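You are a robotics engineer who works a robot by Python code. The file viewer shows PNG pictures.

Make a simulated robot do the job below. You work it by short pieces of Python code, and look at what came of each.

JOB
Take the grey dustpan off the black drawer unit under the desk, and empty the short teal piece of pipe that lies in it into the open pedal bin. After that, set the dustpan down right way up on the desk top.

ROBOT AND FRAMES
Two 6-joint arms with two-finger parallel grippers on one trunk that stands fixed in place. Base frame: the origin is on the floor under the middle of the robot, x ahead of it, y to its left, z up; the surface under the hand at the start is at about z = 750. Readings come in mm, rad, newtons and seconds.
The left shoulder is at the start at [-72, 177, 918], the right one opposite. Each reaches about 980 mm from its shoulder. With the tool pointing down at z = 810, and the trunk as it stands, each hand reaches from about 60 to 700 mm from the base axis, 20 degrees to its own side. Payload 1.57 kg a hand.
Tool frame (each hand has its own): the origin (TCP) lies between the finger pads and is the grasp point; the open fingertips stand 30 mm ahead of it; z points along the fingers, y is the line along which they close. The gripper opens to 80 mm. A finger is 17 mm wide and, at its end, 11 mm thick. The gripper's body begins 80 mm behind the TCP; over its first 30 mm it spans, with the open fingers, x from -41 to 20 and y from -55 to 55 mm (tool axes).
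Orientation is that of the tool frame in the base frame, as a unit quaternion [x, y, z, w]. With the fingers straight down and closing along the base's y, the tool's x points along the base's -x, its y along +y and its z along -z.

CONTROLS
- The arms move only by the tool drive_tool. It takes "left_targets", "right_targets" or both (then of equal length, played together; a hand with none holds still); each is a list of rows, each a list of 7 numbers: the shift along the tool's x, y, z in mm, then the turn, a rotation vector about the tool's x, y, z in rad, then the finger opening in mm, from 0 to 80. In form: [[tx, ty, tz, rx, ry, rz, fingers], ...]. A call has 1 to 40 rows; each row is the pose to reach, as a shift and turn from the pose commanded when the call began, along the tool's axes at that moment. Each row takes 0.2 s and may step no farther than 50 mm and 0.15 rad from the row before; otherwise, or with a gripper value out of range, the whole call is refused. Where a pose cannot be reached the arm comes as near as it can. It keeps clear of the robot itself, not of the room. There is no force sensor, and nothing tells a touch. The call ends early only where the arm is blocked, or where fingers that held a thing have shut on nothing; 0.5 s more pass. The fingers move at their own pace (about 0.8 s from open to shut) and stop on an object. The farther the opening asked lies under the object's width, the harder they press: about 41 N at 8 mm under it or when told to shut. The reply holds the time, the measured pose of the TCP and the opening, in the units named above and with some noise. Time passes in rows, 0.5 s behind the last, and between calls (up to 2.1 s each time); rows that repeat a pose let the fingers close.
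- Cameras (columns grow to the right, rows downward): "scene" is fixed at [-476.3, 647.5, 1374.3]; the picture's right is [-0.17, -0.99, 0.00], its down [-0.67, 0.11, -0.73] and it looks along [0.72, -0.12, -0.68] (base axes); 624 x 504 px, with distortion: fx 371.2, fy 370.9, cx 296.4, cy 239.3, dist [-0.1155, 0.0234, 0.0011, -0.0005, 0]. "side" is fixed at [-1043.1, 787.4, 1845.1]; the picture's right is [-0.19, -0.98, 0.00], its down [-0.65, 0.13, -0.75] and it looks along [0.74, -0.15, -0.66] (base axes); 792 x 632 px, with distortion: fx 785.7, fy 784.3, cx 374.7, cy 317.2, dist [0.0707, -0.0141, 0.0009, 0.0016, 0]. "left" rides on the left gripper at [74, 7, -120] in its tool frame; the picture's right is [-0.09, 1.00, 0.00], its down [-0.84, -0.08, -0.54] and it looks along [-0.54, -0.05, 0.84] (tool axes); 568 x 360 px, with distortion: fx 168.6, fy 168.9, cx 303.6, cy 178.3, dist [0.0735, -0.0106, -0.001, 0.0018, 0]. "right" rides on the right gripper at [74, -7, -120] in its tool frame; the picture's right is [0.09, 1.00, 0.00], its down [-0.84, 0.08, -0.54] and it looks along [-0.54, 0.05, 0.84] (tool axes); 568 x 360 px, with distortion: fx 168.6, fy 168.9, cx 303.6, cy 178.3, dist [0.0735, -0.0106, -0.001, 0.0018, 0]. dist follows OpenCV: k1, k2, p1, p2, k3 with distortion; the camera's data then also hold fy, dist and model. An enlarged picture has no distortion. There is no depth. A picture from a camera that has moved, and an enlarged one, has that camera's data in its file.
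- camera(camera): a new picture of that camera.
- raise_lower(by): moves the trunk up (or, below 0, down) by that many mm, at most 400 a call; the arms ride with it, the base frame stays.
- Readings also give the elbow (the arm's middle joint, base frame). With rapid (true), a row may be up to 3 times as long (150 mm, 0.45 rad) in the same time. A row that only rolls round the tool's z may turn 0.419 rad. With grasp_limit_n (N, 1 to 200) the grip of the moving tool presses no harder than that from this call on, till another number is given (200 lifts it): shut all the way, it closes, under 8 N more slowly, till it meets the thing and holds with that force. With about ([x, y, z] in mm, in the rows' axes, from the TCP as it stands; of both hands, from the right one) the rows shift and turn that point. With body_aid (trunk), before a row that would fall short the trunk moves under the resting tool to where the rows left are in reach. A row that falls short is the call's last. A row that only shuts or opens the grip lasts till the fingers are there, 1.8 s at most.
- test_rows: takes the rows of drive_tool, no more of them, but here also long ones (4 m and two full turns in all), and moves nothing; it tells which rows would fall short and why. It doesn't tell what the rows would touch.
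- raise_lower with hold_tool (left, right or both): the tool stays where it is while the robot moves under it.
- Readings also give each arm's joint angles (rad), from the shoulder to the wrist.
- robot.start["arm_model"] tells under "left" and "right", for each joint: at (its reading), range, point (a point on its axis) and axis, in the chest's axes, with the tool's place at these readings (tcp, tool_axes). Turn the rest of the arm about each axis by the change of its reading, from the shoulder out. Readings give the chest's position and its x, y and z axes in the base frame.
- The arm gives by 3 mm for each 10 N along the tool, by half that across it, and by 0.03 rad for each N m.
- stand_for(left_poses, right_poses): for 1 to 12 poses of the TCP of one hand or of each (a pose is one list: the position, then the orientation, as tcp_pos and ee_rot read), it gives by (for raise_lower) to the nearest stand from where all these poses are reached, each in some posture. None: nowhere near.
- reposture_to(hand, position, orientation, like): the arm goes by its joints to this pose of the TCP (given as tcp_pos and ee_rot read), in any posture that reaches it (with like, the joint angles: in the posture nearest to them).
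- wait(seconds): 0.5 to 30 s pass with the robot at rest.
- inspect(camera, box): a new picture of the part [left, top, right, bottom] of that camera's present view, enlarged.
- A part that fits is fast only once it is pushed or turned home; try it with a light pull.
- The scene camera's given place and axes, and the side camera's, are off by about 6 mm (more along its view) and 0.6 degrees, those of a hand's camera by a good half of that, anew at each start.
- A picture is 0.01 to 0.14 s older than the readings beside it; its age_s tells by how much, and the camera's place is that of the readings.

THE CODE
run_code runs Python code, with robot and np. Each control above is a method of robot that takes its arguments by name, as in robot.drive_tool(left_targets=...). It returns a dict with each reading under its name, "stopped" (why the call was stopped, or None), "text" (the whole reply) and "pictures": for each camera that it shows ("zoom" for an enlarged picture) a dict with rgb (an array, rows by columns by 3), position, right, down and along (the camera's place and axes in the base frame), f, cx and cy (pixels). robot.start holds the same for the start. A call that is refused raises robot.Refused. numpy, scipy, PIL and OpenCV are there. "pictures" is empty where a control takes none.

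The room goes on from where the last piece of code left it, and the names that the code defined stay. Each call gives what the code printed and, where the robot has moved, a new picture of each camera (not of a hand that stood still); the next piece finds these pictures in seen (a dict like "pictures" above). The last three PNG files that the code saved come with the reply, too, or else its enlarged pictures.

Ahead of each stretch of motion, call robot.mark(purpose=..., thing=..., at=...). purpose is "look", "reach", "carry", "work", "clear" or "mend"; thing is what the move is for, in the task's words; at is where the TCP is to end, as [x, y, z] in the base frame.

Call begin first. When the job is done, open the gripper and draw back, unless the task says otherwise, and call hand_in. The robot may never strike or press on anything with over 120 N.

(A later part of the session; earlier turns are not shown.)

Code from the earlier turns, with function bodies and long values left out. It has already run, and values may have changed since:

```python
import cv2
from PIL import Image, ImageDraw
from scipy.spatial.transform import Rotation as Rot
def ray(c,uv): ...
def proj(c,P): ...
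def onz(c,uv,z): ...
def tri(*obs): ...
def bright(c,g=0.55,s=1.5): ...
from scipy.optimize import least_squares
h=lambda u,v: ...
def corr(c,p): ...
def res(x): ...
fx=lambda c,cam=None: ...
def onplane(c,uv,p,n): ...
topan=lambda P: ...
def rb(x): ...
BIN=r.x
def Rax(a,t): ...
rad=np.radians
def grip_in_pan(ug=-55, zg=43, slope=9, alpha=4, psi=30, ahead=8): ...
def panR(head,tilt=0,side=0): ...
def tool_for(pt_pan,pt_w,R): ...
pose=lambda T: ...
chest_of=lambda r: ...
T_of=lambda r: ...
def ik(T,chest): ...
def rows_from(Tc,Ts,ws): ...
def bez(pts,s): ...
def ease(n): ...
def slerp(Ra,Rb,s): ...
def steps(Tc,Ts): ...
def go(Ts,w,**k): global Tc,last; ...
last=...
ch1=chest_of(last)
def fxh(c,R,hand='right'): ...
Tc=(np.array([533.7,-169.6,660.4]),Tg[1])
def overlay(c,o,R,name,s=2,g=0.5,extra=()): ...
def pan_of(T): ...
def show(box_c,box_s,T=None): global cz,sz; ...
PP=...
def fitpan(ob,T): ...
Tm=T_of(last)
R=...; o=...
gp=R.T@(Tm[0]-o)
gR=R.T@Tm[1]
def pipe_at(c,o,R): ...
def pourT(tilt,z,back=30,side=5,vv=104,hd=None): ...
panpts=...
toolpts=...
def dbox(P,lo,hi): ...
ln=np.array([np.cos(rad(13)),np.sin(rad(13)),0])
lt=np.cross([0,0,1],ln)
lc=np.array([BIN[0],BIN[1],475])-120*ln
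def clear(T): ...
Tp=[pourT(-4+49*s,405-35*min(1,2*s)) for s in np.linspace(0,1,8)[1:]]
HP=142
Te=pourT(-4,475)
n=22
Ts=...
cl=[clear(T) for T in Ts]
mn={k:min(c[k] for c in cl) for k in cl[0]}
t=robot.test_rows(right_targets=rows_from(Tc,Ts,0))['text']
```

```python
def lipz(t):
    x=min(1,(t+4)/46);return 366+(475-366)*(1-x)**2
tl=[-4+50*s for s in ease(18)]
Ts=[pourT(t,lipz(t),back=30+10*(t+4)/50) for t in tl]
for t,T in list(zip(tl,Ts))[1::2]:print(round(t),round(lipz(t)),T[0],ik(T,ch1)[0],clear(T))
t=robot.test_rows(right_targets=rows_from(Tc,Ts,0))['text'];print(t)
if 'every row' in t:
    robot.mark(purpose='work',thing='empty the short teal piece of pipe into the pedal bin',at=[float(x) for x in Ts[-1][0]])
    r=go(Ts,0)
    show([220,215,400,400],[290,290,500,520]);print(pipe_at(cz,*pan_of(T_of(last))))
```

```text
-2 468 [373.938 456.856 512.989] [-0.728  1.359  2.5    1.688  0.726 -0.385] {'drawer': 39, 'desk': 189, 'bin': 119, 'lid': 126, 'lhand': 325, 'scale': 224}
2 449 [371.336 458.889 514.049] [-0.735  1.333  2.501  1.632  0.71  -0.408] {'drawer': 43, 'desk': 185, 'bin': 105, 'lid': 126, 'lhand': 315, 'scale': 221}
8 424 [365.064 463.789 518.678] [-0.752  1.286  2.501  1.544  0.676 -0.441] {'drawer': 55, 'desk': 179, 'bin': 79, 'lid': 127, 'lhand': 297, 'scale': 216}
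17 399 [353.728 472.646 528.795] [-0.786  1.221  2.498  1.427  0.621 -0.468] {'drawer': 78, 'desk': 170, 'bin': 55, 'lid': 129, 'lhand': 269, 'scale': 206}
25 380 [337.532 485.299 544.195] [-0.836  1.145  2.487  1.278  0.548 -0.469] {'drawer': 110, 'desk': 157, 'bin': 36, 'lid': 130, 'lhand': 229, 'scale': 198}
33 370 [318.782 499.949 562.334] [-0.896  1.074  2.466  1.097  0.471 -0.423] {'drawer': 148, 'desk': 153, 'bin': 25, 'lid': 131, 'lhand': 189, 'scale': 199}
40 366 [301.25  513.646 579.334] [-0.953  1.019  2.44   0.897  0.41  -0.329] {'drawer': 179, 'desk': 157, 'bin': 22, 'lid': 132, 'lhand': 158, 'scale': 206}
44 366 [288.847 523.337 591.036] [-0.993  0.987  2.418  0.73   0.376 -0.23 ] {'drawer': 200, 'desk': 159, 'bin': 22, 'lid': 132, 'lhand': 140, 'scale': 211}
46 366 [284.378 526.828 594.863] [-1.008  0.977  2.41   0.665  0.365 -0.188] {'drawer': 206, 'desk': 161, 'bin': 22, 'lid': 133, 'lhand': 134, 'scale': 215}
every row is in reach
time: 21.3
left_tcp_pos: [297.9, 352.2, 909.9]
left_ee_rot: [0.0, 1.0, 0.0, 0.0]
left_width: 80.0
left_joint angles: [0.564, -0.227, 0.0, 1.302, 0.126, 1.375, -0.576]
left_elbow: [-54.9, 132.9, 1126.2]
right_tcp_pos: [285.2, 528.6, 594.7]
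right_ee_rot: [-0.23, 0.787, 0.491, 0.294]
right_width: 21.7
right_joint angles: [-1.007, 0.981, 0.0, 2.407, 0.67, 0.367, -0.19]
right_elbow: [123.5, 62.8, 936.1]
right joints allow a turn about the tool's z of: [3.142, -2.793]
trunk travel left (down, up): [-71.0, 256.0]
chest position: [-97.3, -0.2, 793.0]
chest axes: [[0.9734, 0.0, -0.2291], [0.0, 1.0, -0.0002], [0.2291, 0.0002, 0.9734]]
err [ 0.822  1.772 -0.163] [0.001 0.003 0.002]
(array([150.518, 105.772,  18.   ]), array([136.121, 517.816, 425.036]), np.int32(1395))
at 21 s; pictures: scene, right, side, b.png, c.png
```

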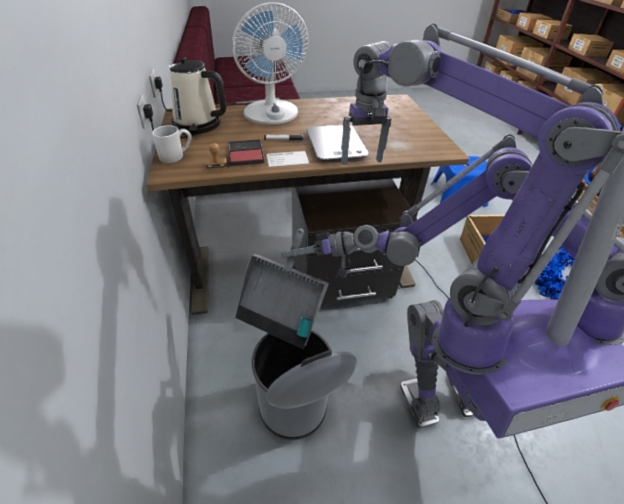

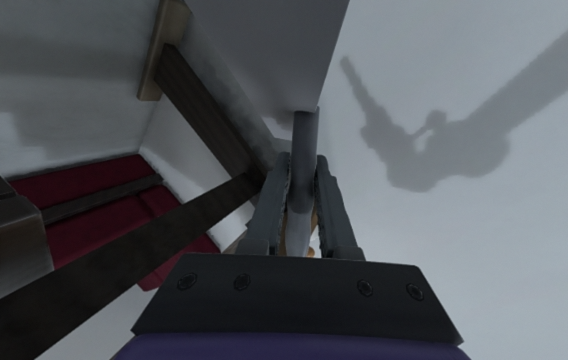

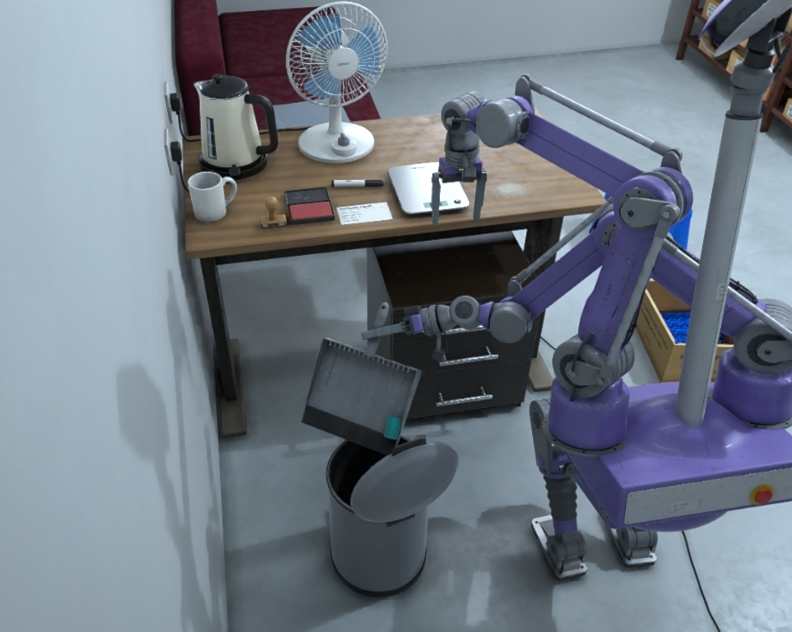

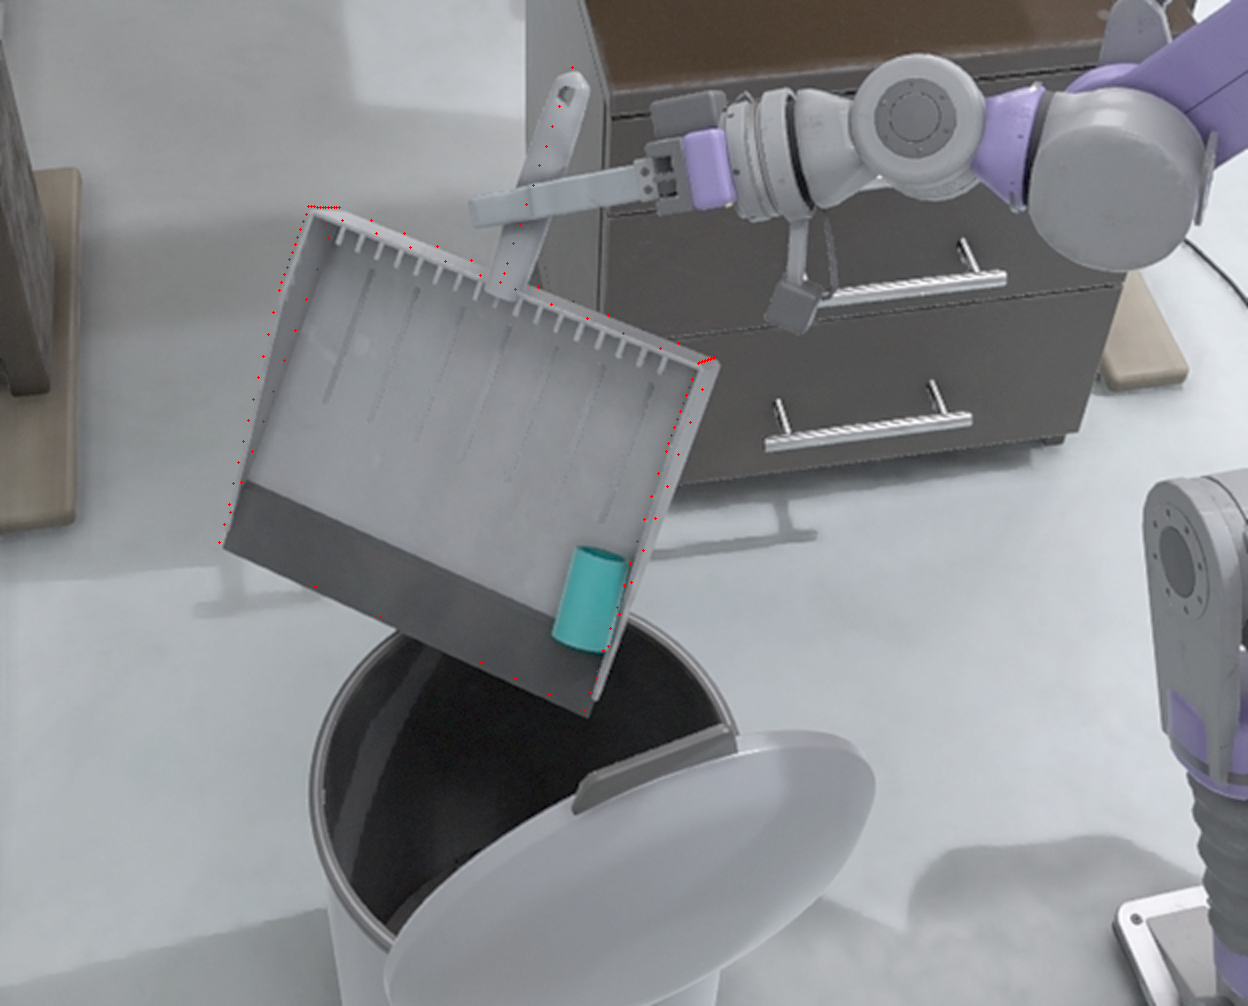

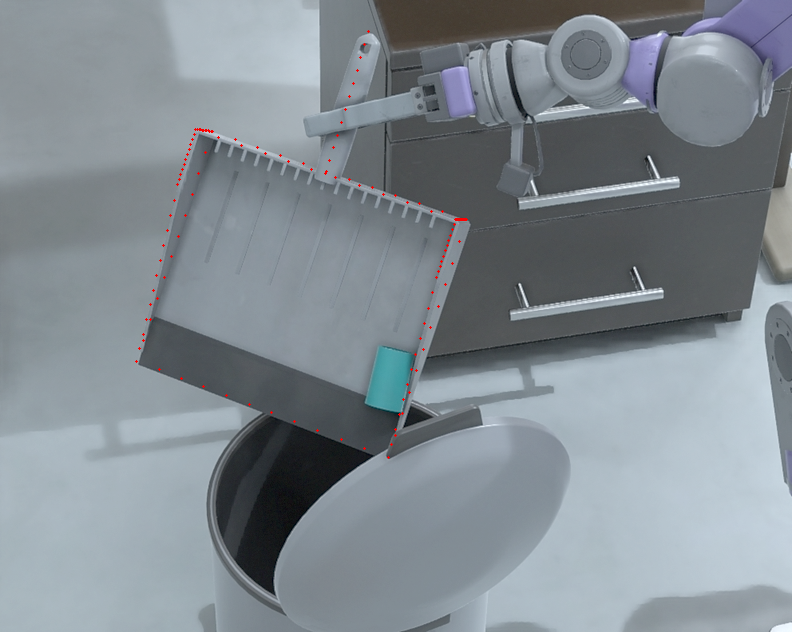

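```python
def segd(a,b,c,d):
    A=np.linspace(a,b,30);B=np.linspace(c,d,30);return np.linalg.norm(A[:,None]-B[None],axis=2).min()
LS=ch1[0]+ch1[1]@[30,176.6,0];RS=ch1[0]+ch1[1]@[30,-176.6,0];LE=np.array(last['left_elbow']);LB_=ch1[0]+ch1[1]@[30,176.6,-160];up=ch1[1][:,2]
def armclear(T):
    q,d,e,w=ik(T,ch1);wc=T[0]-220*T[1][:,2];lf=(np.array([298,352,880.]),np.array([298,352,1130.]))
    return dict(up_L=round(min(segd(RS,e,LS,LE),segd(e,w,LS,LE),segd(e,w,LS,LB_))),wrist_Lf=round(segd(w,wc,*lf)),rod_Lf=round(segd(e+90*up,w+90*up,*lf)))
print(armclear(Tc))
for hd1 in(142,152,162):
    print(hd1)
    for s in(.25,.5,.75,1,1.3):
        T=pourT(46+26*s,366,back=40-5*s,hd=142+(hd1-142)*s);print(T[0],ik(T,ch1)[0],clear(T),armclear(T))
show([220,215,400,400],[290,290,500,520]);print(pipe_at(cz,*pan_of(T_of(last))))
import os;os.remove('b.png')
```

```text
{'up_L': 204, 'wrist_Lf': 221, 'rod_Lf': 183}
142
[262.256 544.112 609.514] [-1.076  0.948  2.374  0.333  0.337  0.047] {'drawer': 235, 'desk': 176, 'bin': 22, 'lid': 132, 'lhand': 112, 'scale': 236} {'up_L': 187, 'wrist_Lf': 209, 'rod_Lf': 174}
[238.963 562.31  621.035] [-1.146  0.937  2.335 -0.026  0.345  0.31 ] {'drawer': 260, 'desk': 199, 'bin': 22, 'lid': 131, 'lhand': 107, 'scale': 261} {'up_L': 166, 'wrist_Lf': 211, 'rod_Lf': 176}
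[214.785 581.2   629.277] [-1.215  0.946  2.296 -0.339  0.389  0.529] {'drawer': 286, 'desk': 226, 'bin': 22, 'lid': 129, 'lhand': 115, 'scale': 289} {'up_L': 145, 'wrist_Lf': 225, 'rod_Lf': 187}
[190.021 600.548 634.134] [-1.282  0.974  2.255 -0.576  0.458  0.672] {'drawer': 311, 'desk': 247, 'bin': 23, 'lid': 107, 'lhand': 110, 'scale': 322} {'up_L': 123, 'wrist_Lf': 250, 'rod_Lf': 207}
[159.962 624.033 635.41 ] [-1.358  1.033  2.202 -0.774  0.558  0.756] {'drawer': 340, 'desk': 264, 'bin': 23, 'lid': 80, 'lhand': 130, 'scale': 365} {'up_L': 98, 'wrist_Lf': 285, 'rod_Lf': 238}
152
[262.908 552.03  609.514] [-1.067  0.962  2.346  0.449  0.365 -0.081] {'drawer': 239, 'desk': 175, 'bin': 22, 'lid': 134, 'lhand': 111, 'scale': 234} {'up_L': 189, 'wrist_Lf': 205, 'rod_Lf': 165}
[238.422 576.068 621.035] [-1.128  0.961  2.291  0.233  0.374  0.025] {'drawer': 269, 'desk': 198, 'bin': 22, 'lid': 135, 'lhand': 100, 'scale': 252} {'up_L': 172, 'wrist_Lf': 202, 'rod_Lf': 160}
[211.266 598.488 629.277] [-1.19   0.973  2.245  0.029  0.393  0.12 ] {'drawer': 297, 'desk': 228, 'bin': 22, 'lid': 136, 'lhand': 107, 'scale': 280} {'up_L': 153, 'wrist_Lf': 213, 'rod_Lf': 168}
[181.847 618.884 634.134] [-1.251  0.995  2.21  -0.155  0.421  0.195] {'drawer': 325, 'desk': 263, 'bin': 23, 'lid': 124, 'lhand': 99, 'scale': 315} {'up_L': 134, 'wrist_Lf': 233, 'rod_Lf': 187}
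[144.213 640.199 635.41 ] [-1.323  1.033  2.181 -0.345  0.463  0.254] {'drawer': 356, 'desk': 296, 'bin': 23, 'lid': 98, 'lhand': 108, 'scale': 363} {'up_L': 110, 'wrist_Lf': 266, 'rod_Lf': 218}
162
[263.213 559.969 609.514] [-1.06   0.978  2.317  0.544  0.396 -0.189] {'drawer': 240, 'desk': 174, 'bin': 22, 'lid': 136, 'lhand': 111, 'scale': 228} {'up_L': 191, 'wrist_Lf': 202, 'rod_Lf': 157}
[236.685 589.726 621.035] [-1.114  0.99   2.242  0.434  0.424 -0.202] {'drawer': 273, 'desk': 199, 'bin': 22, 'lid': 138, 'lhand': 95, 'scale': 242} {'up_L': 176, 'wrist_Lf': 196, 'rod_Lf': 145}
[205.521 615.169 629.277] [-1.169  1.009  2.187  0.334  0.448 -0.225] {'drawer': 302, 'desk': 233, 'bin': 22, 'lid': 140, 'lhand': 96, 'scale': 271} {'up_L': 159, 'wrist_Lf': 203, 'rod_Lf': 149}
[170.614 635.522 634.134] [-1.225  1.028  2.153  0.243  0.469 -0.259] {'drawer': 327, 'desk': 267, 'bin': 23, 'lid': 140, 'lhand': 97, 'scale': 306} {'up_L': 141, 'wrist_Lf': 219, 'rod_Lf': 167}
[125.23  652.408 635.41 ] [-1.291  1.05   2.141  0.148  0.489 -0.313] {'drawer': 354, 'desk': 314, 'bin': 23, 'lid': 116, 'lhand': 96, 'scale': 350} {'up_L': 120, 'wrist_Lf': 248, 'rod_Lf': 198}
(array([150.518, 105.772,  18.   ]), array([136.121, 517.816, 425.036]), np.int32(1397))
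at 21 s; pictures: c.png
```

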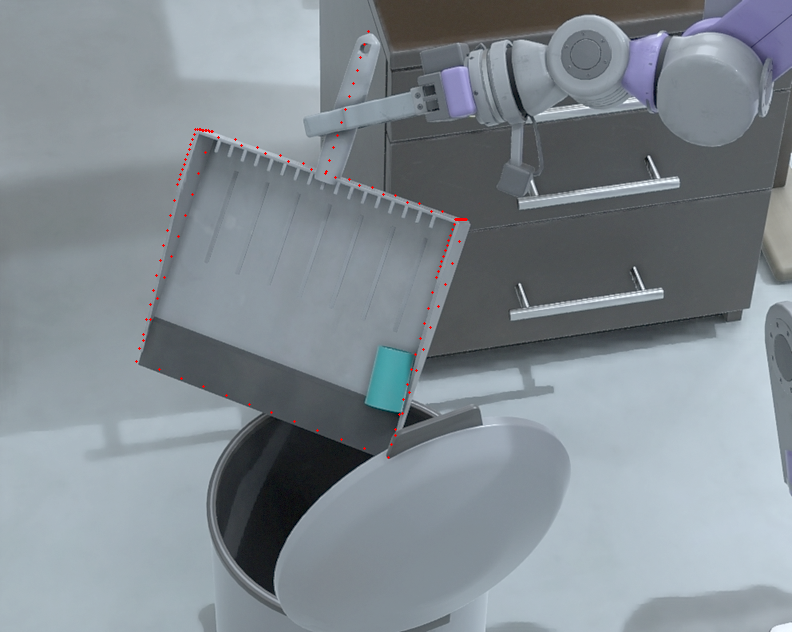

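```python
Ts=[pourT(46+24*s,366,back=40+5*s,hd=142+23*s) for s in ease(10)]
print(ik(Ts[-1],ch1)[:2],clear(Ts[-1]),armclear(Ts[-1]),steps(Tc,Ts))
t=robot.test_rows(right_targets=rows_from(Tc,Ts,0))['text'];print(t)
if 'every row' in t:
    robot.mark(purpose='work',thing='empty the short teal piece of pipe into the pedal bin',at=[float(x) for x in Ts[-1][0]])
    r=go(Ts,0)
    show([200,235,390,440],[270,290,500,600]);print(pipe_at(cz,*pan_of(T_of(last))))
    lz=robot.inspect(camera='left',box=[300,0,430,85])['pictures']['zoom'];Image.fromarray(bright(lz)).save('a.png')
```

```text
(array([-1.184,  1.044,  2.121,  0.432,  0.513, -0.438]), np.float64(566.6889454899037)) {'drawer': 308, 'desk': 243, 'bin': 22, 'lid': 153, 'lhand': 96, 'scale': 274} {'up_L': 154, 'wrist_Lf': 201, 'rod_Lf': 144} (np.float64(24.03692218770039), 0.08963437206068887)
every row is in reach
time: 23.8
left_tcp_pos: [297.9, 352.2, 909.9]
left_ee_rot: [0.0, 1.0, 0.0, 0.0]
left_width: 80.0
left_joint angles: [0.564, -0.227, 0.0, 1.302, 0.126, 1.375, -0.576]
left_elbow: [-54.9, 132.9, 1126.2]
right_tcp_pos: [185.3, 634.5, 631.8]
right_ee_rot: [-0.493, 0.699, 0.412, 0.315]
right_width: 21.7
right_joint angles: [-1.183, 1.042, 0.0, 2.126, 0.438, 0.51, -0.447]
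right_elbow: [81.6, 97.1, 928.1]
right joints allow a turn about the tool's z of: [3.316, -2.443]
trunk travel left (down, up): [-71.0, 256.0]
chest position: [-97.3, -0.2, 793.0]
chest axes: [[0.9734, 0.0, -0.2291], [0.0, 1.0, -0.0002], [0.2291, 0.0002, 0.9734]]
err [-0.077 -0.599 -1.205] [ 0.004 -0.003 -0.   ]
None
at 24 s; pictures: scene, right, side, b.png, c.png, a.png
```

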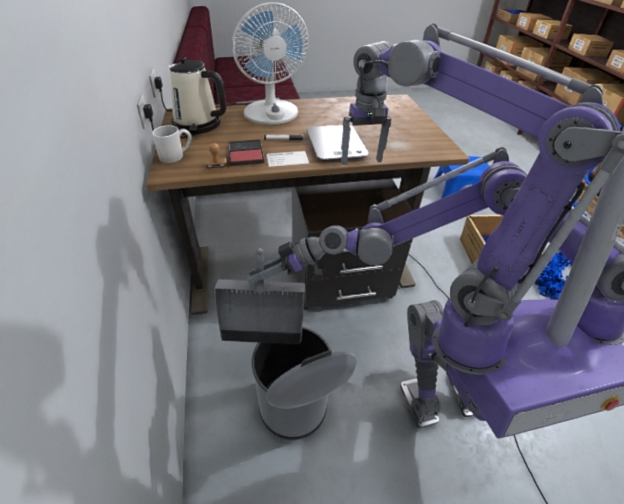

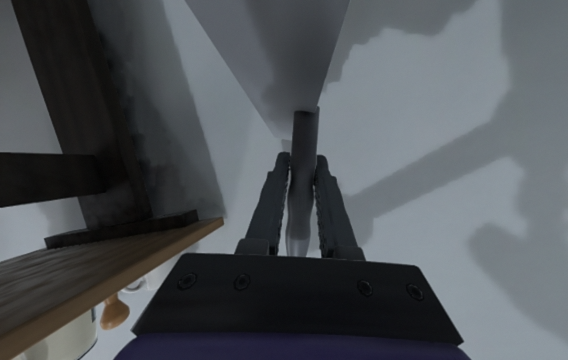

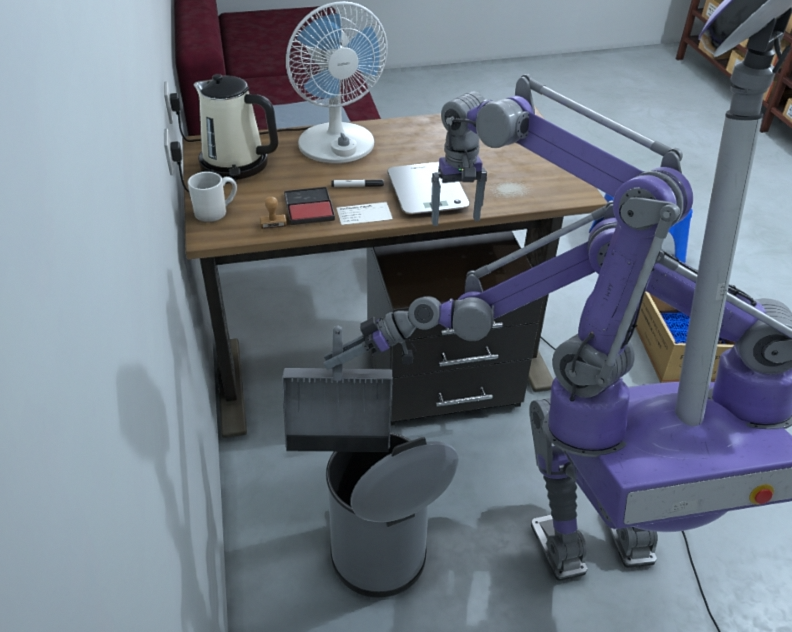

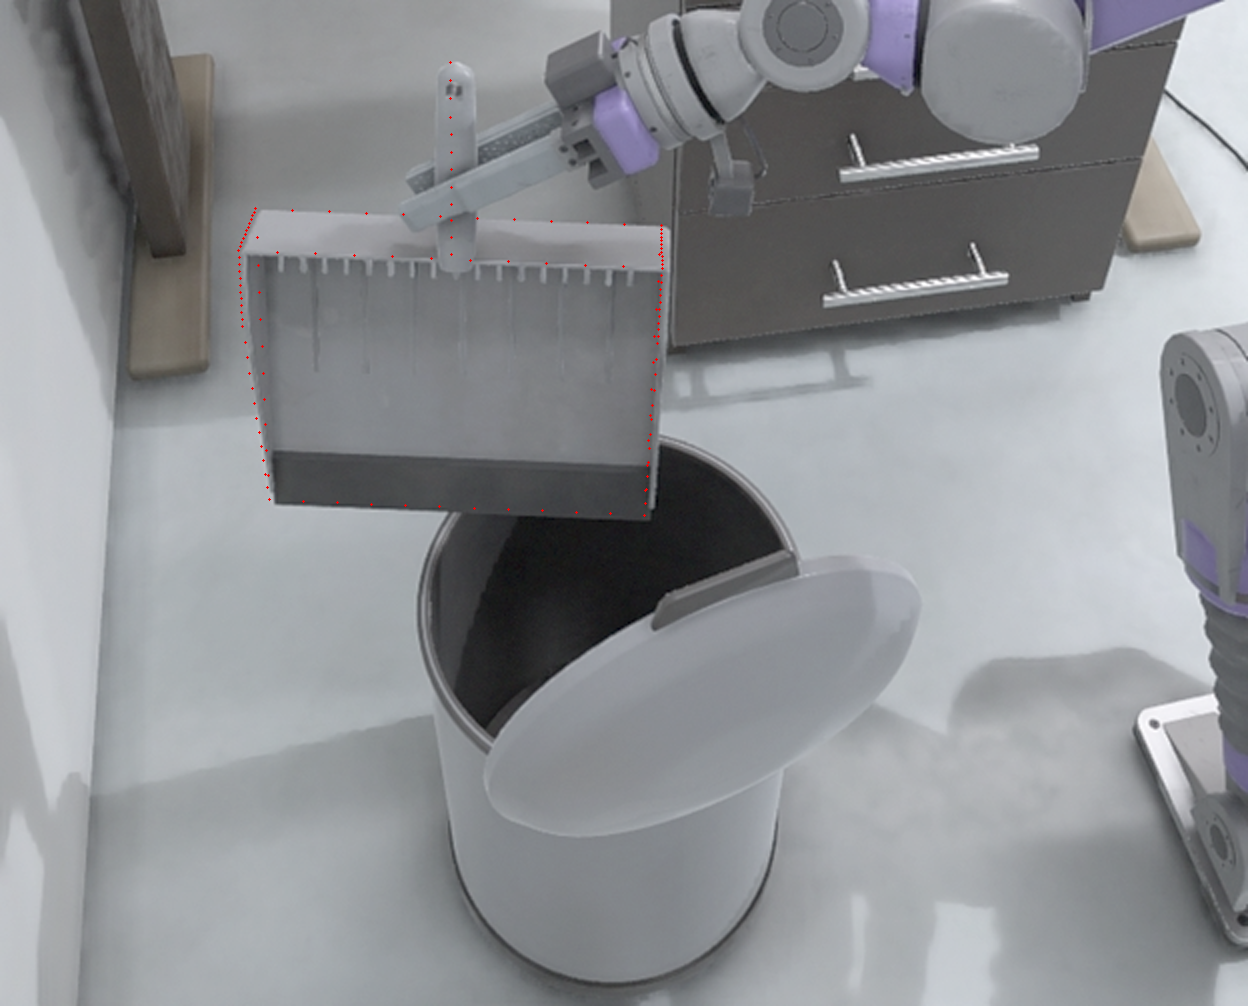

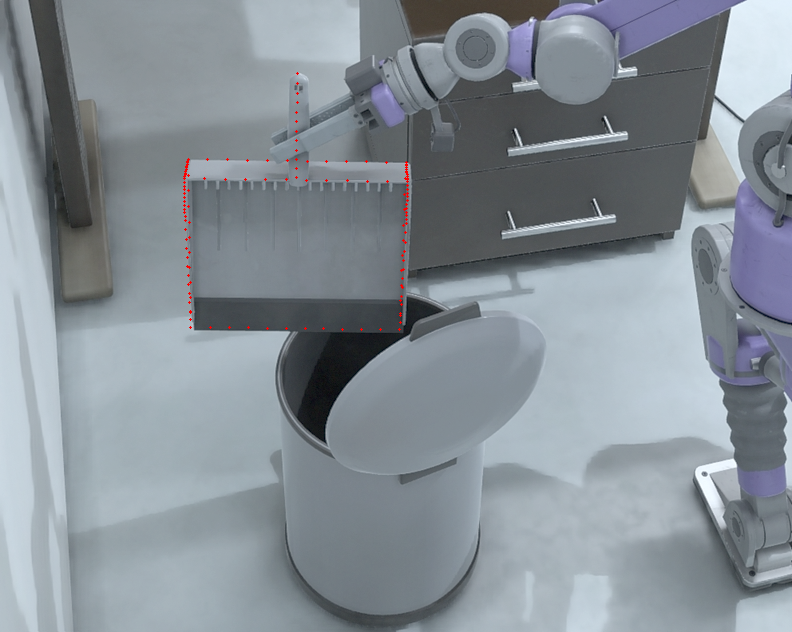

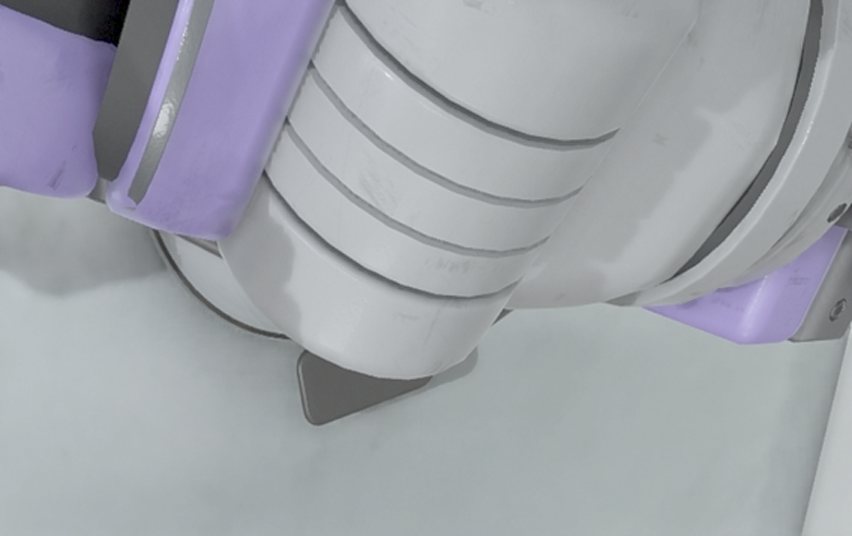

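```python
from scipy.interpolate import CubicSpline
OP=np.array([805,5,750.]);HD=95
Tpl=tool_for([0,0,0],OP,panR(HD));print(Tpl[0],ik(Tpl,ch1))
Wp=np.array([[*Tc[0],165,70,5],[275,450,625,159,42,3],[325,215,660,152,13,1],[348,35,770,144,1,0],[440,-45,862,129,0,0],[660,-55,862,106,0,0],[*(Tpl[0]+[0,0,22]),HD,0,0]],float)
sp=np.r_[0,np.cumsum(np.linalg.norm(np.diff(Wp[:,:3],axis=0),axis=1))];cs=CubicSpline(sp/sp[-1],Wp,bc_type='natural')
n=40
vv=np.sin(np.pi/2*np.minimum(1,np.minimum(np.arange(n)+.5,n-np.arange(n)-.5)/9))**1.5;ss=np.cumsum(vv)/vv.sum()
Ts=[(w[:3],panR(*w[3:])@gR) for w in cs(ss)]
print(steps(Tc,Ts))
def pd(P,a,b):return np.linalg.norm(P[:,None]-np.linspace(a,b,25)[None],axis=2).min()
def more(T):
    o,R=pan_of(T);P=panpts@R.T+o;q,d,e,w=ik(T,ch1);wc=T[0]-220*T[1][:,2]
    return dict(pL=round(min(pd(P,LS,LE),pd(P,LS,LB_))),pR=round(min(pd(P,RS,e),pd(P,e,w))),wdesk=round(dbox(np.vstack([np.linspace(e,w,20),np.linspace(w,wc,8)]),[482,-99,725],[1030,940,750])))
for T in Ts[1::2]:print(T[0].round(),ik(T,ch1)[0].round(2),list(clear(T).values()),list(armclear(T).values()),more(T))
print(list(clear(T)),list(armclear(T)))
print(robot.test_rows(right_targets=rows_from(Tc,Ts,0))['text'])
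```

```text
[806.422 -43.626 797.895] (array([-0.009,  0.852,  1.713,  1.809,  0.629, -0.389]), np.float64(599.7420470939168), array([ 235.008, -174.607,  947.169]), array([ 529.89 , -171.822,  831.574]))
(np.float64(39.487726980994005), 0.09033570750837716)
[188. 630. 633.] [-1.18  1.03  2.13  0.45  0.52 -0.45] [306, 239, 23, 151, 93, 270] [157, 199, 142] {'pL': 429, 'pR': 237, 'wdesk': 300}
[201. 607. 631.] [-1.14  0.99  2.18  0.55  0.53 -0.48] [295, 224, 24, 142, 85, 253] [169, 188, 136] {'pL': 416, 'pR': 237, 'wdesk': 285}
[224. 563. 628.] [-1.06  0.93  2.26  0.71  0.58 -0.53] [271, 195, 30, 125, 85, 223] [192, 175, 139] {'pL': 393, 'pR': 234, 'wdesk': 257}
[253. 503. 626.] [-0.96  0.86  2.36  0.9   0.66 -0.58] [240, 158, 46, 105, 95, 188] [220, 182, 168] {'pL': 363, 'pR': 230, 'wdesk': 224}
[281. 434. 625.] [-0.83  0.8   2.45  1.08  0.77 -0.58] [206, 129, 75, 93, 137, 171] [250, 222, 221] {'pL': 333, 'pR': 222, 'wdesk': 194}
[302. 362. 629.] [-0.7   0.74  2.54  1.22  0.89 -0.55] [173, 116, 113, 97, 161, 162] [276, 279, 282] {'pL': 297, 'pR': 212, 'wdesk': 174}
[317. 290. 640.] [-0.55  0.69  2.61  1.32  1.02 -0.5 ] [165, 107, 159, 112, 182, 143] [299, 340, 343] {'pL': 239, 'pR': 201, 'wdesk': 162}
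[325. 218. 659.] [-0.41  0.62  2.66  1.41  1.16 -0.44] [175, 92, 212, 142, 195, 136] [317, 400, 401] {'pL': 186, 'pR': 188, 'wdesk': 156}
[328. 150. 688.] [-0.26  0.52  2.66  1.46  1.29 -0.38] [197, 82, 275, 184, 194, 165] [331, 454, 453] {'pL': 154, 'pR': 174, 'wdesk': 154}
[333.  86. 728.] [-0.11  0.38  2.59  1.51  1.41 -0.33] [225, 75, 346, 241, 164, 156] [338, 504, 499] {'pL': 151, 'pR': 162, 'wdesk': 160}
[350.  30. 774.] [ 0.03  0.24  2.44  1.54  1.48 -0.3 ] [257, 61, 420, 314, 149, 151] [339, 545, 539] {'pL': 170, 'pR': 154, 'wdesk': 183}
[387. -15. 824.] [ 0.14  0.12  2.25  1.57  1.48 -0.29] [292, 53, 495, 398, 109, 149] [332, 571, 566] {'pL': 207, 'pR': 154, 'wdesk': 212}
[442. -46. 863.] [ 0.18  0.09  2.09  1.61  1.39 -0.28] [327, 65, 565, 470, 90, 119] [330, 586, 573] {'pL': 265, 'pR': 163, 'wdesk': 229}
[511. -59. 879.] [ 0.17  0.16  2.    1.64  1.23 -0.29] [343, 81, 609, 511, 134, 67] [338, 586, 569] {'pL': 347, 'pR': 178, 'wdesk': 220}
[587. -60. 875.] [ 0.12  0.28  1.94  1.67  1.05 -0.3 ] [340, 78, 623, 557, 165, 59] [345, 578, 559] {'pL': 444, 'pR': 195, 'wdesk': 195}
[664. -55. 861.] [ 0.07  0.43  1.88  1.72  0.88 -0.32] [325, 63, 641, 613, 196, 44] [348, 570, 547] {'pL': 546, 'pR': 210, 'wdesk': 167}
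[730. -50. 844.] [ 0.03  0.59  1.81  1.75  0.76 -0.35] [308, 46, 665, 670, 259, 36] [348, 568, 537] {'pL': 633, 'pR': 220, 'wdesk': 141}
[777. -46. 829.] [ 0.    0.72  1.73  1.79  0.68 -0.37] [293, 31, 687, 715, 312, 32] [349, 570, 530] {'pL': 695, 'pR': 226, 'wdesk': 121}
[801. -44. 822.] [-0.01  0.8   1.68  1.8   0.64 -0.39] [286, 24, 700, 739, 342, 30] [349, 573, 527] {'pL': 727, 'pR': 229, 'wdesk': 110}
[806. -44. 820.] [-0.01  0.82  1.67  1.81  0.63 -0.39] [284, 22, 704, 744, 349, 29] [349, 573, 526] {'pL': 735, 'pR': 229, 'wdesk': 108}
['drawer', 'desk', 'bin', 'lid', 'lhand', 'scale'] ['up_L', 'wrist_Lf', 'rod_Lf']
every row is in reach
at 24 s; pictures: scene, side
```

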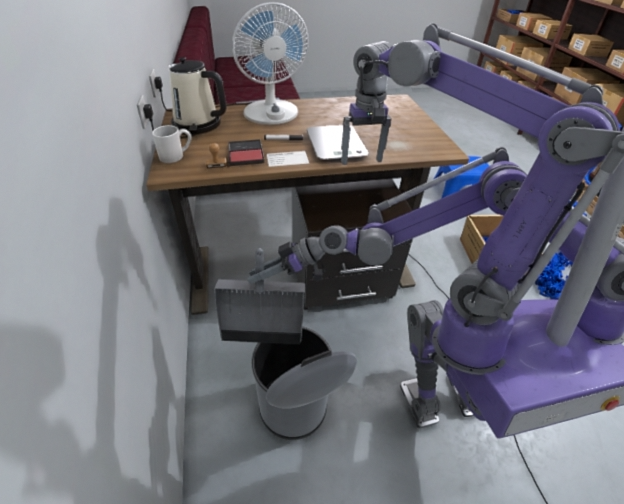

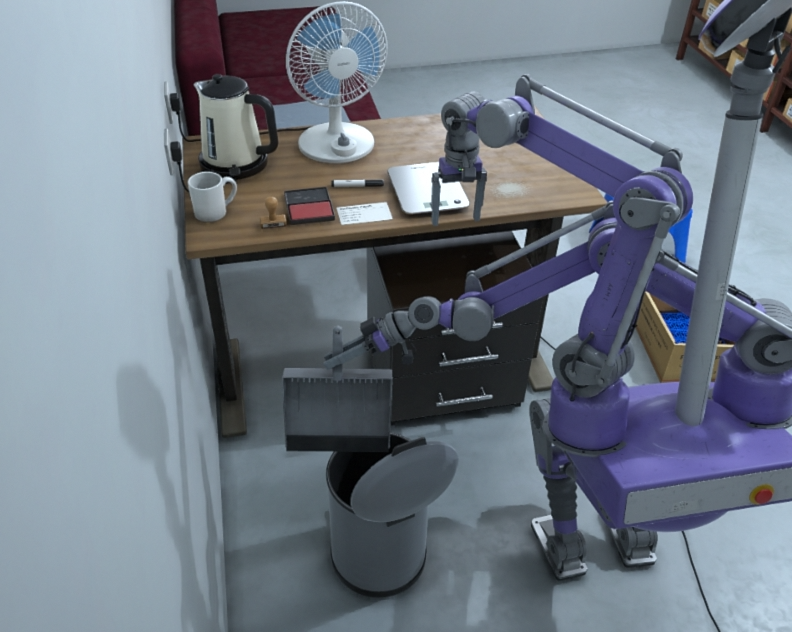

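```python
cb_=fx(robot.inspect(camera='scene',box=[380,230,624,450])['pictures']['zoom'],'scene')
ex=[ch1[0]+ch1[1]@np.array([30+90*np.cos(a),176.6+90*np.sin(a),-162]) for a in np.linspace(0,6.28,40)]
overlay(cb_,*pan_of(Ts[16]),'a.png',s=1.5,g=.8,extra=ex)
def body(T):
    o,R=pan_of(T);P=panpts@R.T+o;Q=(P-ch1[0])@ch1[1]
    return round(dbox(Q,[-200,-268,-400],[122,268,-50])),round(dbox(P,[-100,-160,0],[200,160,480]))
Wp=np.array([[*Tc[0],165,70,5],[285,450,628,155,42,3],[338,215,662,143,13,1],[345,35,772,138,1,0],[440,-45,864,126,0,0],[660,-55,862,105,0,0],[*(Tpl[0]+[0,0,22]),HD,0,0]],float)
sp=np.r_[0,np.cumsum(np.linalg.norm(np.diff(Wp[:,:3],axis=0),axis=1))];cs=CubicSpline(sp/sp[-1],Wp,bc_type='natural')
print([body(T) for T in Ts[9:26]])
Ts=[(w[:3],panR(*w[3:])@gR) for w in cs(ss)]
for T in Ts[1:30:2]:print(T[0].round(),ik(T,ch1)[0].round(2),list(clear(T).values()),list(armclear(T).values()),more(T),body(T))
print(steps(Tc,Ts))
```

```text
[(184, 185), (161, 157), (138, 131), (118, 110), (101, 95), (90, 90), (81, 93), (71, 106), (62, 127), (55, 155), (50, 185), (50, 214), (59, 243), (85, 270), (120, 296), (159, 318), (200, 335)]
[188. 630. 633.] [-1.18  1.03  2.13  0.45  0.52 -0.44] [306, 239, 23, 151, 93, 271] [156, 199, 142] {'pL': 429, 'pR': 238, 'wdesk': 300} (301, 358)
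[202. 607. 632.] [-1.14  0.99  2.18  0.53  0.53 -0.47] [294, 224, 25, 143, 84, 254] [168, 188, 136] {'pL': 417, 'pR': 237, 'wdesk': 286} (288, 337)
[227. 565. 630.] [-1.07  0.92  2.26  0.68  0.56 -0.5 ] [271, 196, 32, 128, 83, 225] [190, 174, 138] {'pL': 396, 'pR': 235, 'wdesk': 259} (265, 299)
[259. 505. 628.] [-0.97  0.85  2.35  0.87  0.61 -0.54] [236, 164, 48, 111, 92, 193] [218, 180, 167] {'pL': 369, 'pR': 232, 'wdesk': 227} (239, 247)
[290. 437. 628.] [-0.84  0.79  2.45  1.05  0.68 -0.54] [194, 136, 76, 98, 132, 172] [247, 217, 219] {'pL': 342, 'pR': 227, 'wdesk': 200} (201, 193)
[315. 366. 632.] [-0.72  0.73  2.55  1.2   0.77 -0.52] [152, 115, 113, 97, 157, 151] [273, 273, 280] {'pL': 319, 'pR': 221, 'wdesk': 184} (164, 144)
[331. 293. 641.] [-0.58  0.68  2.64  1.33  0.86 -0.48] [141, 96, 159, 115, 180, 132] [295, 334, 342] {'pL': 269, 'pR': 213, 'wdesk': 176} (129, 109)
[338. 221. 660.] [-0.44  0.6   2.7   1.43  0.97 -0.43] [152, 83, 214, 149, 193, 131] [314, 394, 401] {'pL': 217, 'pR': 203, 'wdesk': 176} (99, 107)
[335. 152. 689.] [-0.29  0.5   2.71  1.49  1.12 -0.37] [181, 79, 277, 194, 192, 151] [328, 449, 454] {'pL': 173, 'pR': 190, 'wdesk': 179} (76, 136)
[334.  87. 729.] [-0.13  0.35  2.64  1.53  1.26 -0.33] [217, 78, 347, 250, 162, 140] [336, 500, 501] {'pL': 151, 'pR': 176, 'wdesk': 187} (59, 186)
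[347.  31. 776.] [ 0.02  0.19  2.48  1.56  1.38 -0.3 ] [255, 69, 421, 319, 148, 145] [335, 543, 539] {'pL': 162, 'pR': 165, 'wdesk': 203} (63, 244)
[384. -15. 826.] [ 0.13  0.08  2.27  1.59  1.4  -0.28] [292, 49, 498, 399, 105, 144] [326, 569, 565] {'pL': 202, 'pR': 162, 'wdesk': 223} (124, 298)
[440. -45. 864.] [ 0.18  0.06  2.1   1.62  1.34 -0.28] [328, 66, 568, 466, 92, 112] [325, 582, 572] {'pL': 267, 'pR': 168, 'wdesk': 233} (206, 336)
[510. -59. 880.] [ 0.16  0.14  2.    1.65  1.19 -0.29] [344, 82, 608, 510, 134, 65] [335, 583, 568] {'pL': 350, 'pR': 182, 'wdesk': 221} (294, 361)
[587. -60. 876.] [ 0.11  0.26  1.94  1.68  1.02 -0.3 ] [340, 78, 622, 557, 162, 59] [344, 575, 558] {'pL': 448, 'pR': 197, 'wdesk': 193} (387, 392)
(np.float64(39.41388992971523), 0.09494570827060557)
at 24 s; pictures: a.png
```

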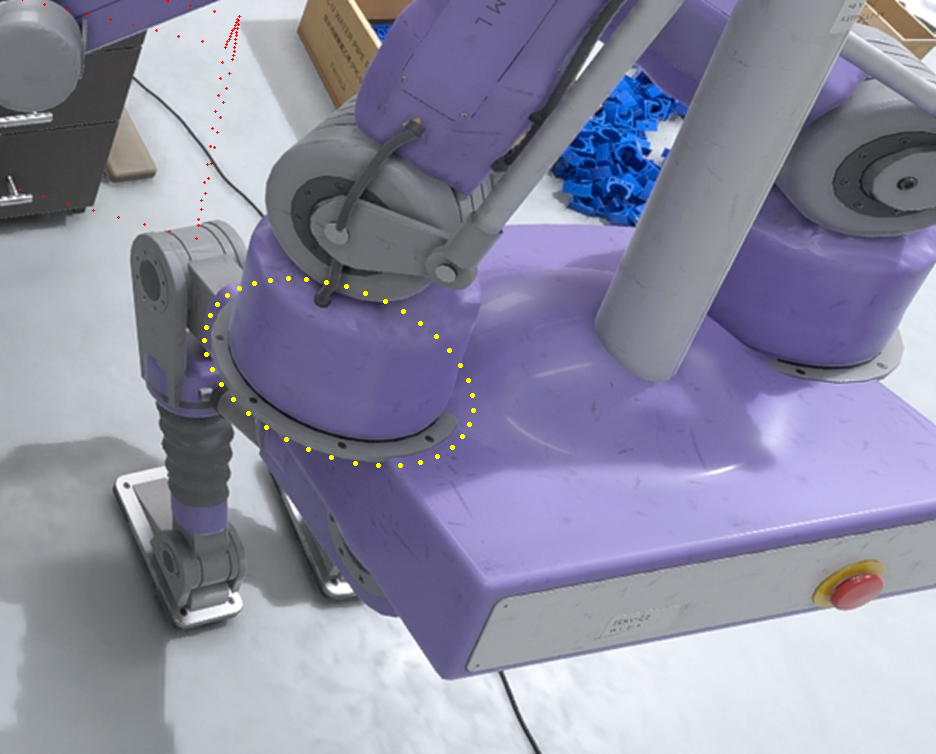

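```python
t=robot.test_rows(right_targets=rows_from(Tc,Ts,0))['text'];print(t)
if 'every row' in t:
    robot.mark(purpose='carry',thing='grey dustpan, to the desk top',at=[float(x) for x in Tpl[0]])
    r=go(Ts,0)
    show([320,75,470,175],[430,90,610,220])
    lz=robot.inspect(camera='left',box=[305,0,425,75])['pictures']['zoom'];Image.fromarray(bright(lz)).save('a.png')
```

```text
every row is in reach
time: 32.3
left_tcp_pos: [298.0, 352.0, 910.0]
left_ee_rot: [0.0, 1.0, 0.0, 0.0]
left_width: 80.0
left_joint angles: [0.564, -0.227, 0.0, 1.302, 0.126, 1.375, -0.576]
left_elbow: [-54.9, 132.9, 1126.2]
right_tcp_pos: [807.4, -42.9, 820.2]
right_ee_rot: [0.314, 0.653, 0.602, 0.336]
right_width: 21.7
right_joint angles: [-0.012, 0.826, 0.0, 1.667, 1.812, 0.621, -0.389]
right_elbow: [230.7, -174.7, 956.1]
right joints allow a turn about the tool's z of: [3.316, -2.618]
trunk travel left (down, up): [-71.0, 256.0]
chest position: [-97.2, -0.3, 793.0]
chest axes: [[0.9734, 0.0, -0.2292], [0.0, 1.0, 0.0], [0.2292, 0.0, 0.9734]]
err [0.978 0.726 0.305] [-0.     0.001 -0.004]
at 32 s; pictures: scene, right, side, b.png, c.png, a.png
```

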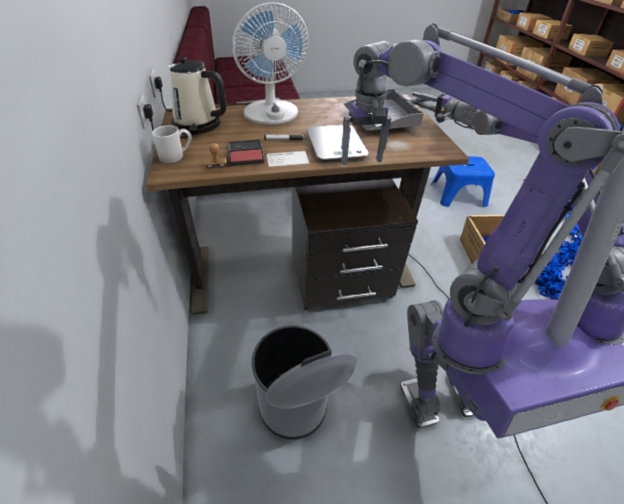

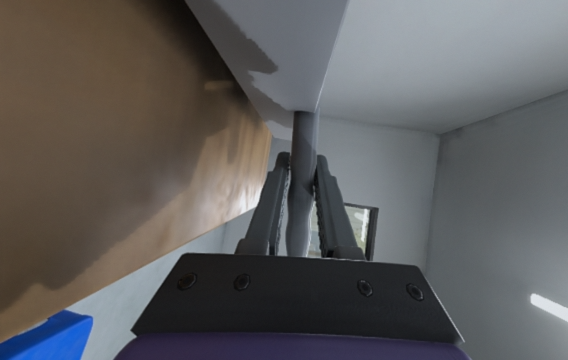

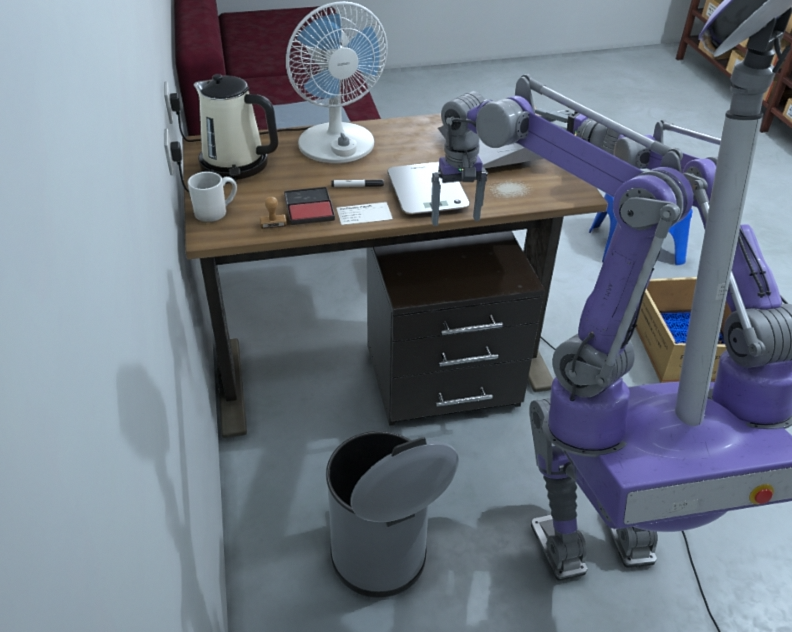

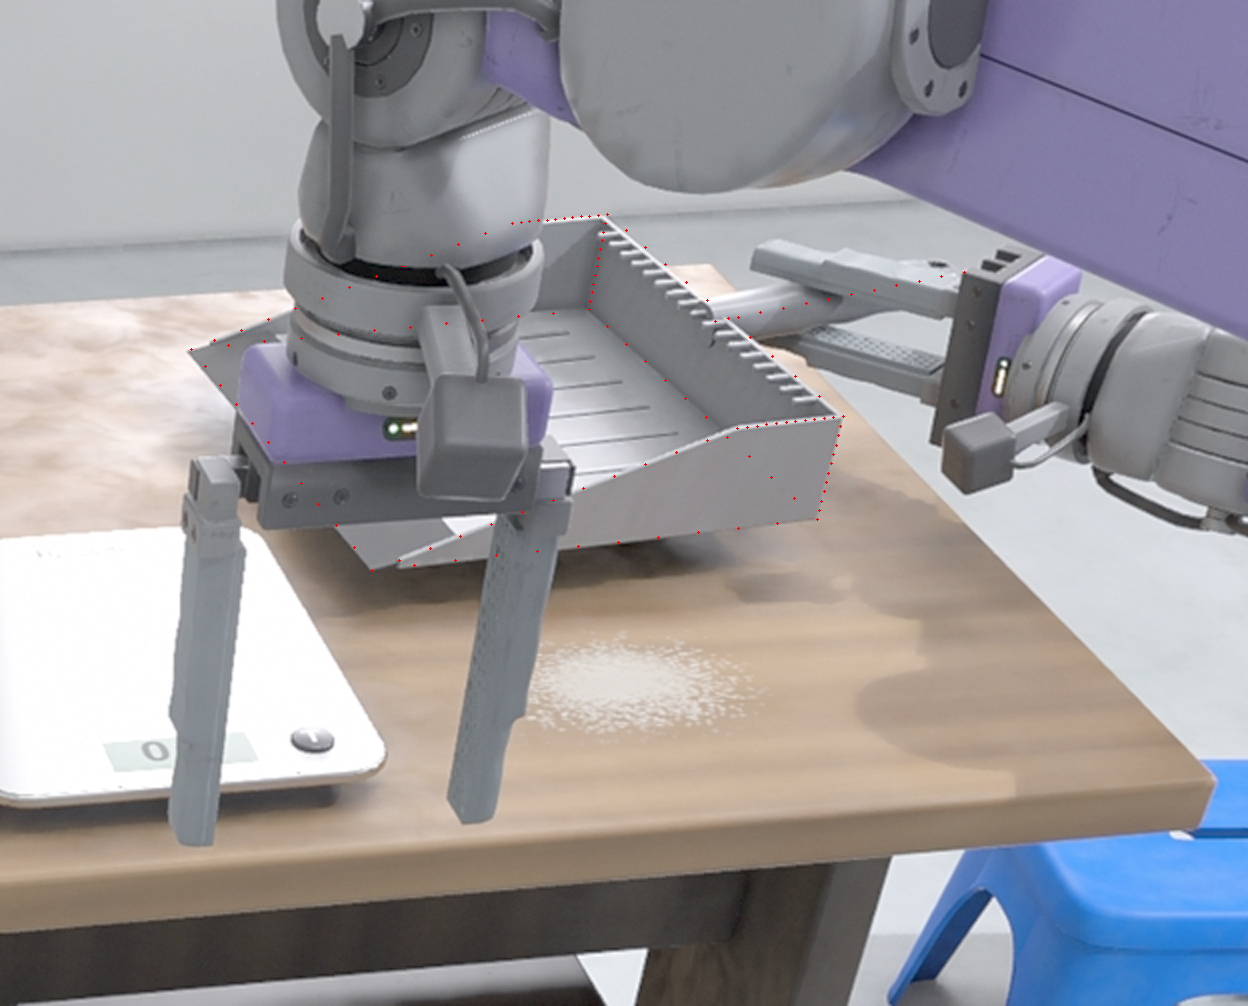

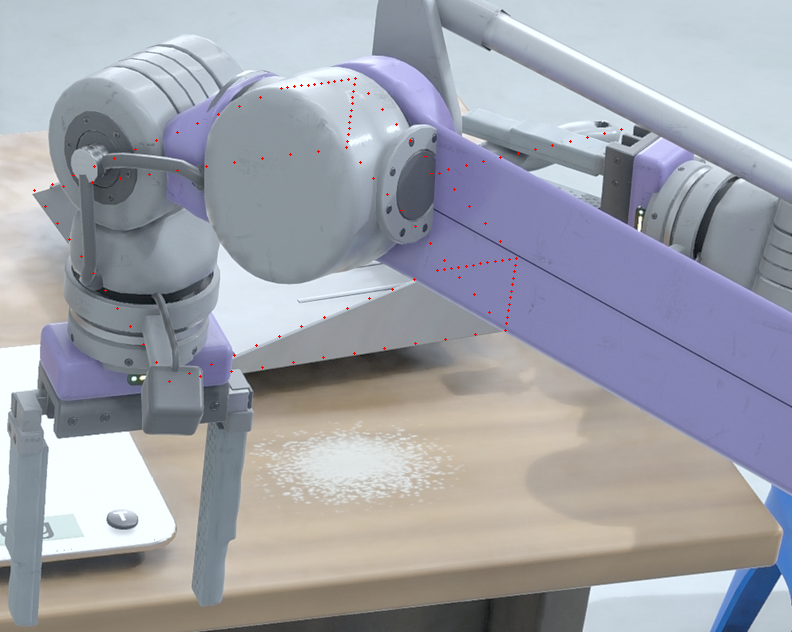

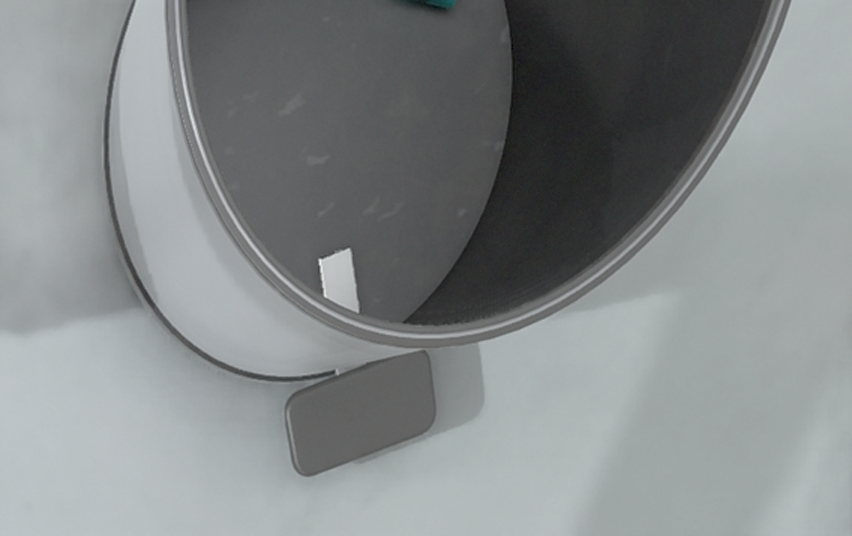

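```python
robot.mark(purpose='carry',thing='grey dustpan, to the desk top',at=[float(x) for x in Tpl[0]])
Ts=[(Tc[0]+(Tpl[0]-Tc[0])*s,Tpl[1]) for s in ease(5)]
r=go(Ts,0)
pend=Tpl[0]+[-120,-120,45]
if r['stopped'] is None:
    robot.mark(purpose='clear',thing='grey dustpan',at=[float(x) for x in pend])
    r=go([Tpl],44)
show([320,75,470,175],[430,90,610,220]);os.remove('c.png')
```

```text
time: 33.5
left_tcp_pos: [297.9, 352.0, 910.0]
left_ee_rot: [0.0, 1.0, 0.0, 0.0]
left_width: 80.0
left_joint angles: [0.564, -0.227, 0.0, 1.302, 0.126, 1.375, -0.576]
left_elbow: [-54.9, 132.9, 1126.2]
right_tcp_pos: [807.7, -42.5, 797.7]
right_ee_rot: [0.314, 0.653, 0.602, 0.336]
right_width: 21.7
right_joint angles: [-0.01, 0.852, 0.0, 1.71, 1.81, 0.623, -0.387]
right_elbow: [234.6, -173.2, 945.1]
right joints allow a turn about the tool's z of: [3.316, -2.618]
trunk travel left (down, up): [-71.0, 256.0]
chest position: [-97.2, -0.3, 793.0]
chest axes: [[0.9734, 0.0, -0.2292], [0.0, 1.0, 0.0], [0.2292, 0.0, 0.9734]]
err [ 1.278  1.126 -0.195] [-0.     0.001 -0.004]
time: 34.3
left_tcp_pos: [297.8, 352.0, 910.0]
left_ee_rot: [0.0, 1.0, 0.0, 0.0]
left_width: 80.0
left_joint angles: [0.564, -0.227, 0.0, 1.302, 0.126, 1.375, -0.576]
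left_elbow: [-54.9, 132.9, 1126.2]
right_tcp_pos: [807.7, -42.5, 797.7]
right_ee_rot: [0.314, 0.654, 0.602, 0.334]
right_width: 43.7
right_joint angles: [-0.01, 0.853, 0.0, 1.71, 1.81, 0.623, -0.387]
right_elbow: [232.8, -176.3, 947.3]
right joints allow a turn about the tool's z of: [3.316, -2.618]
trunk travel left (down, up): [-71.0, 256.0]
chest position: [-97.4, -0.3, 793.0]
chest axes: [[0.9734, 0.0, -0.229], [0.0, 1.0, 0.0], [0.229, 0.0, 0.9734]]
err [ 1.278  1.126 -0.195] [-0.     0.004 -0.001]
at 34 s; pictures: scene, right, side, b.png
```

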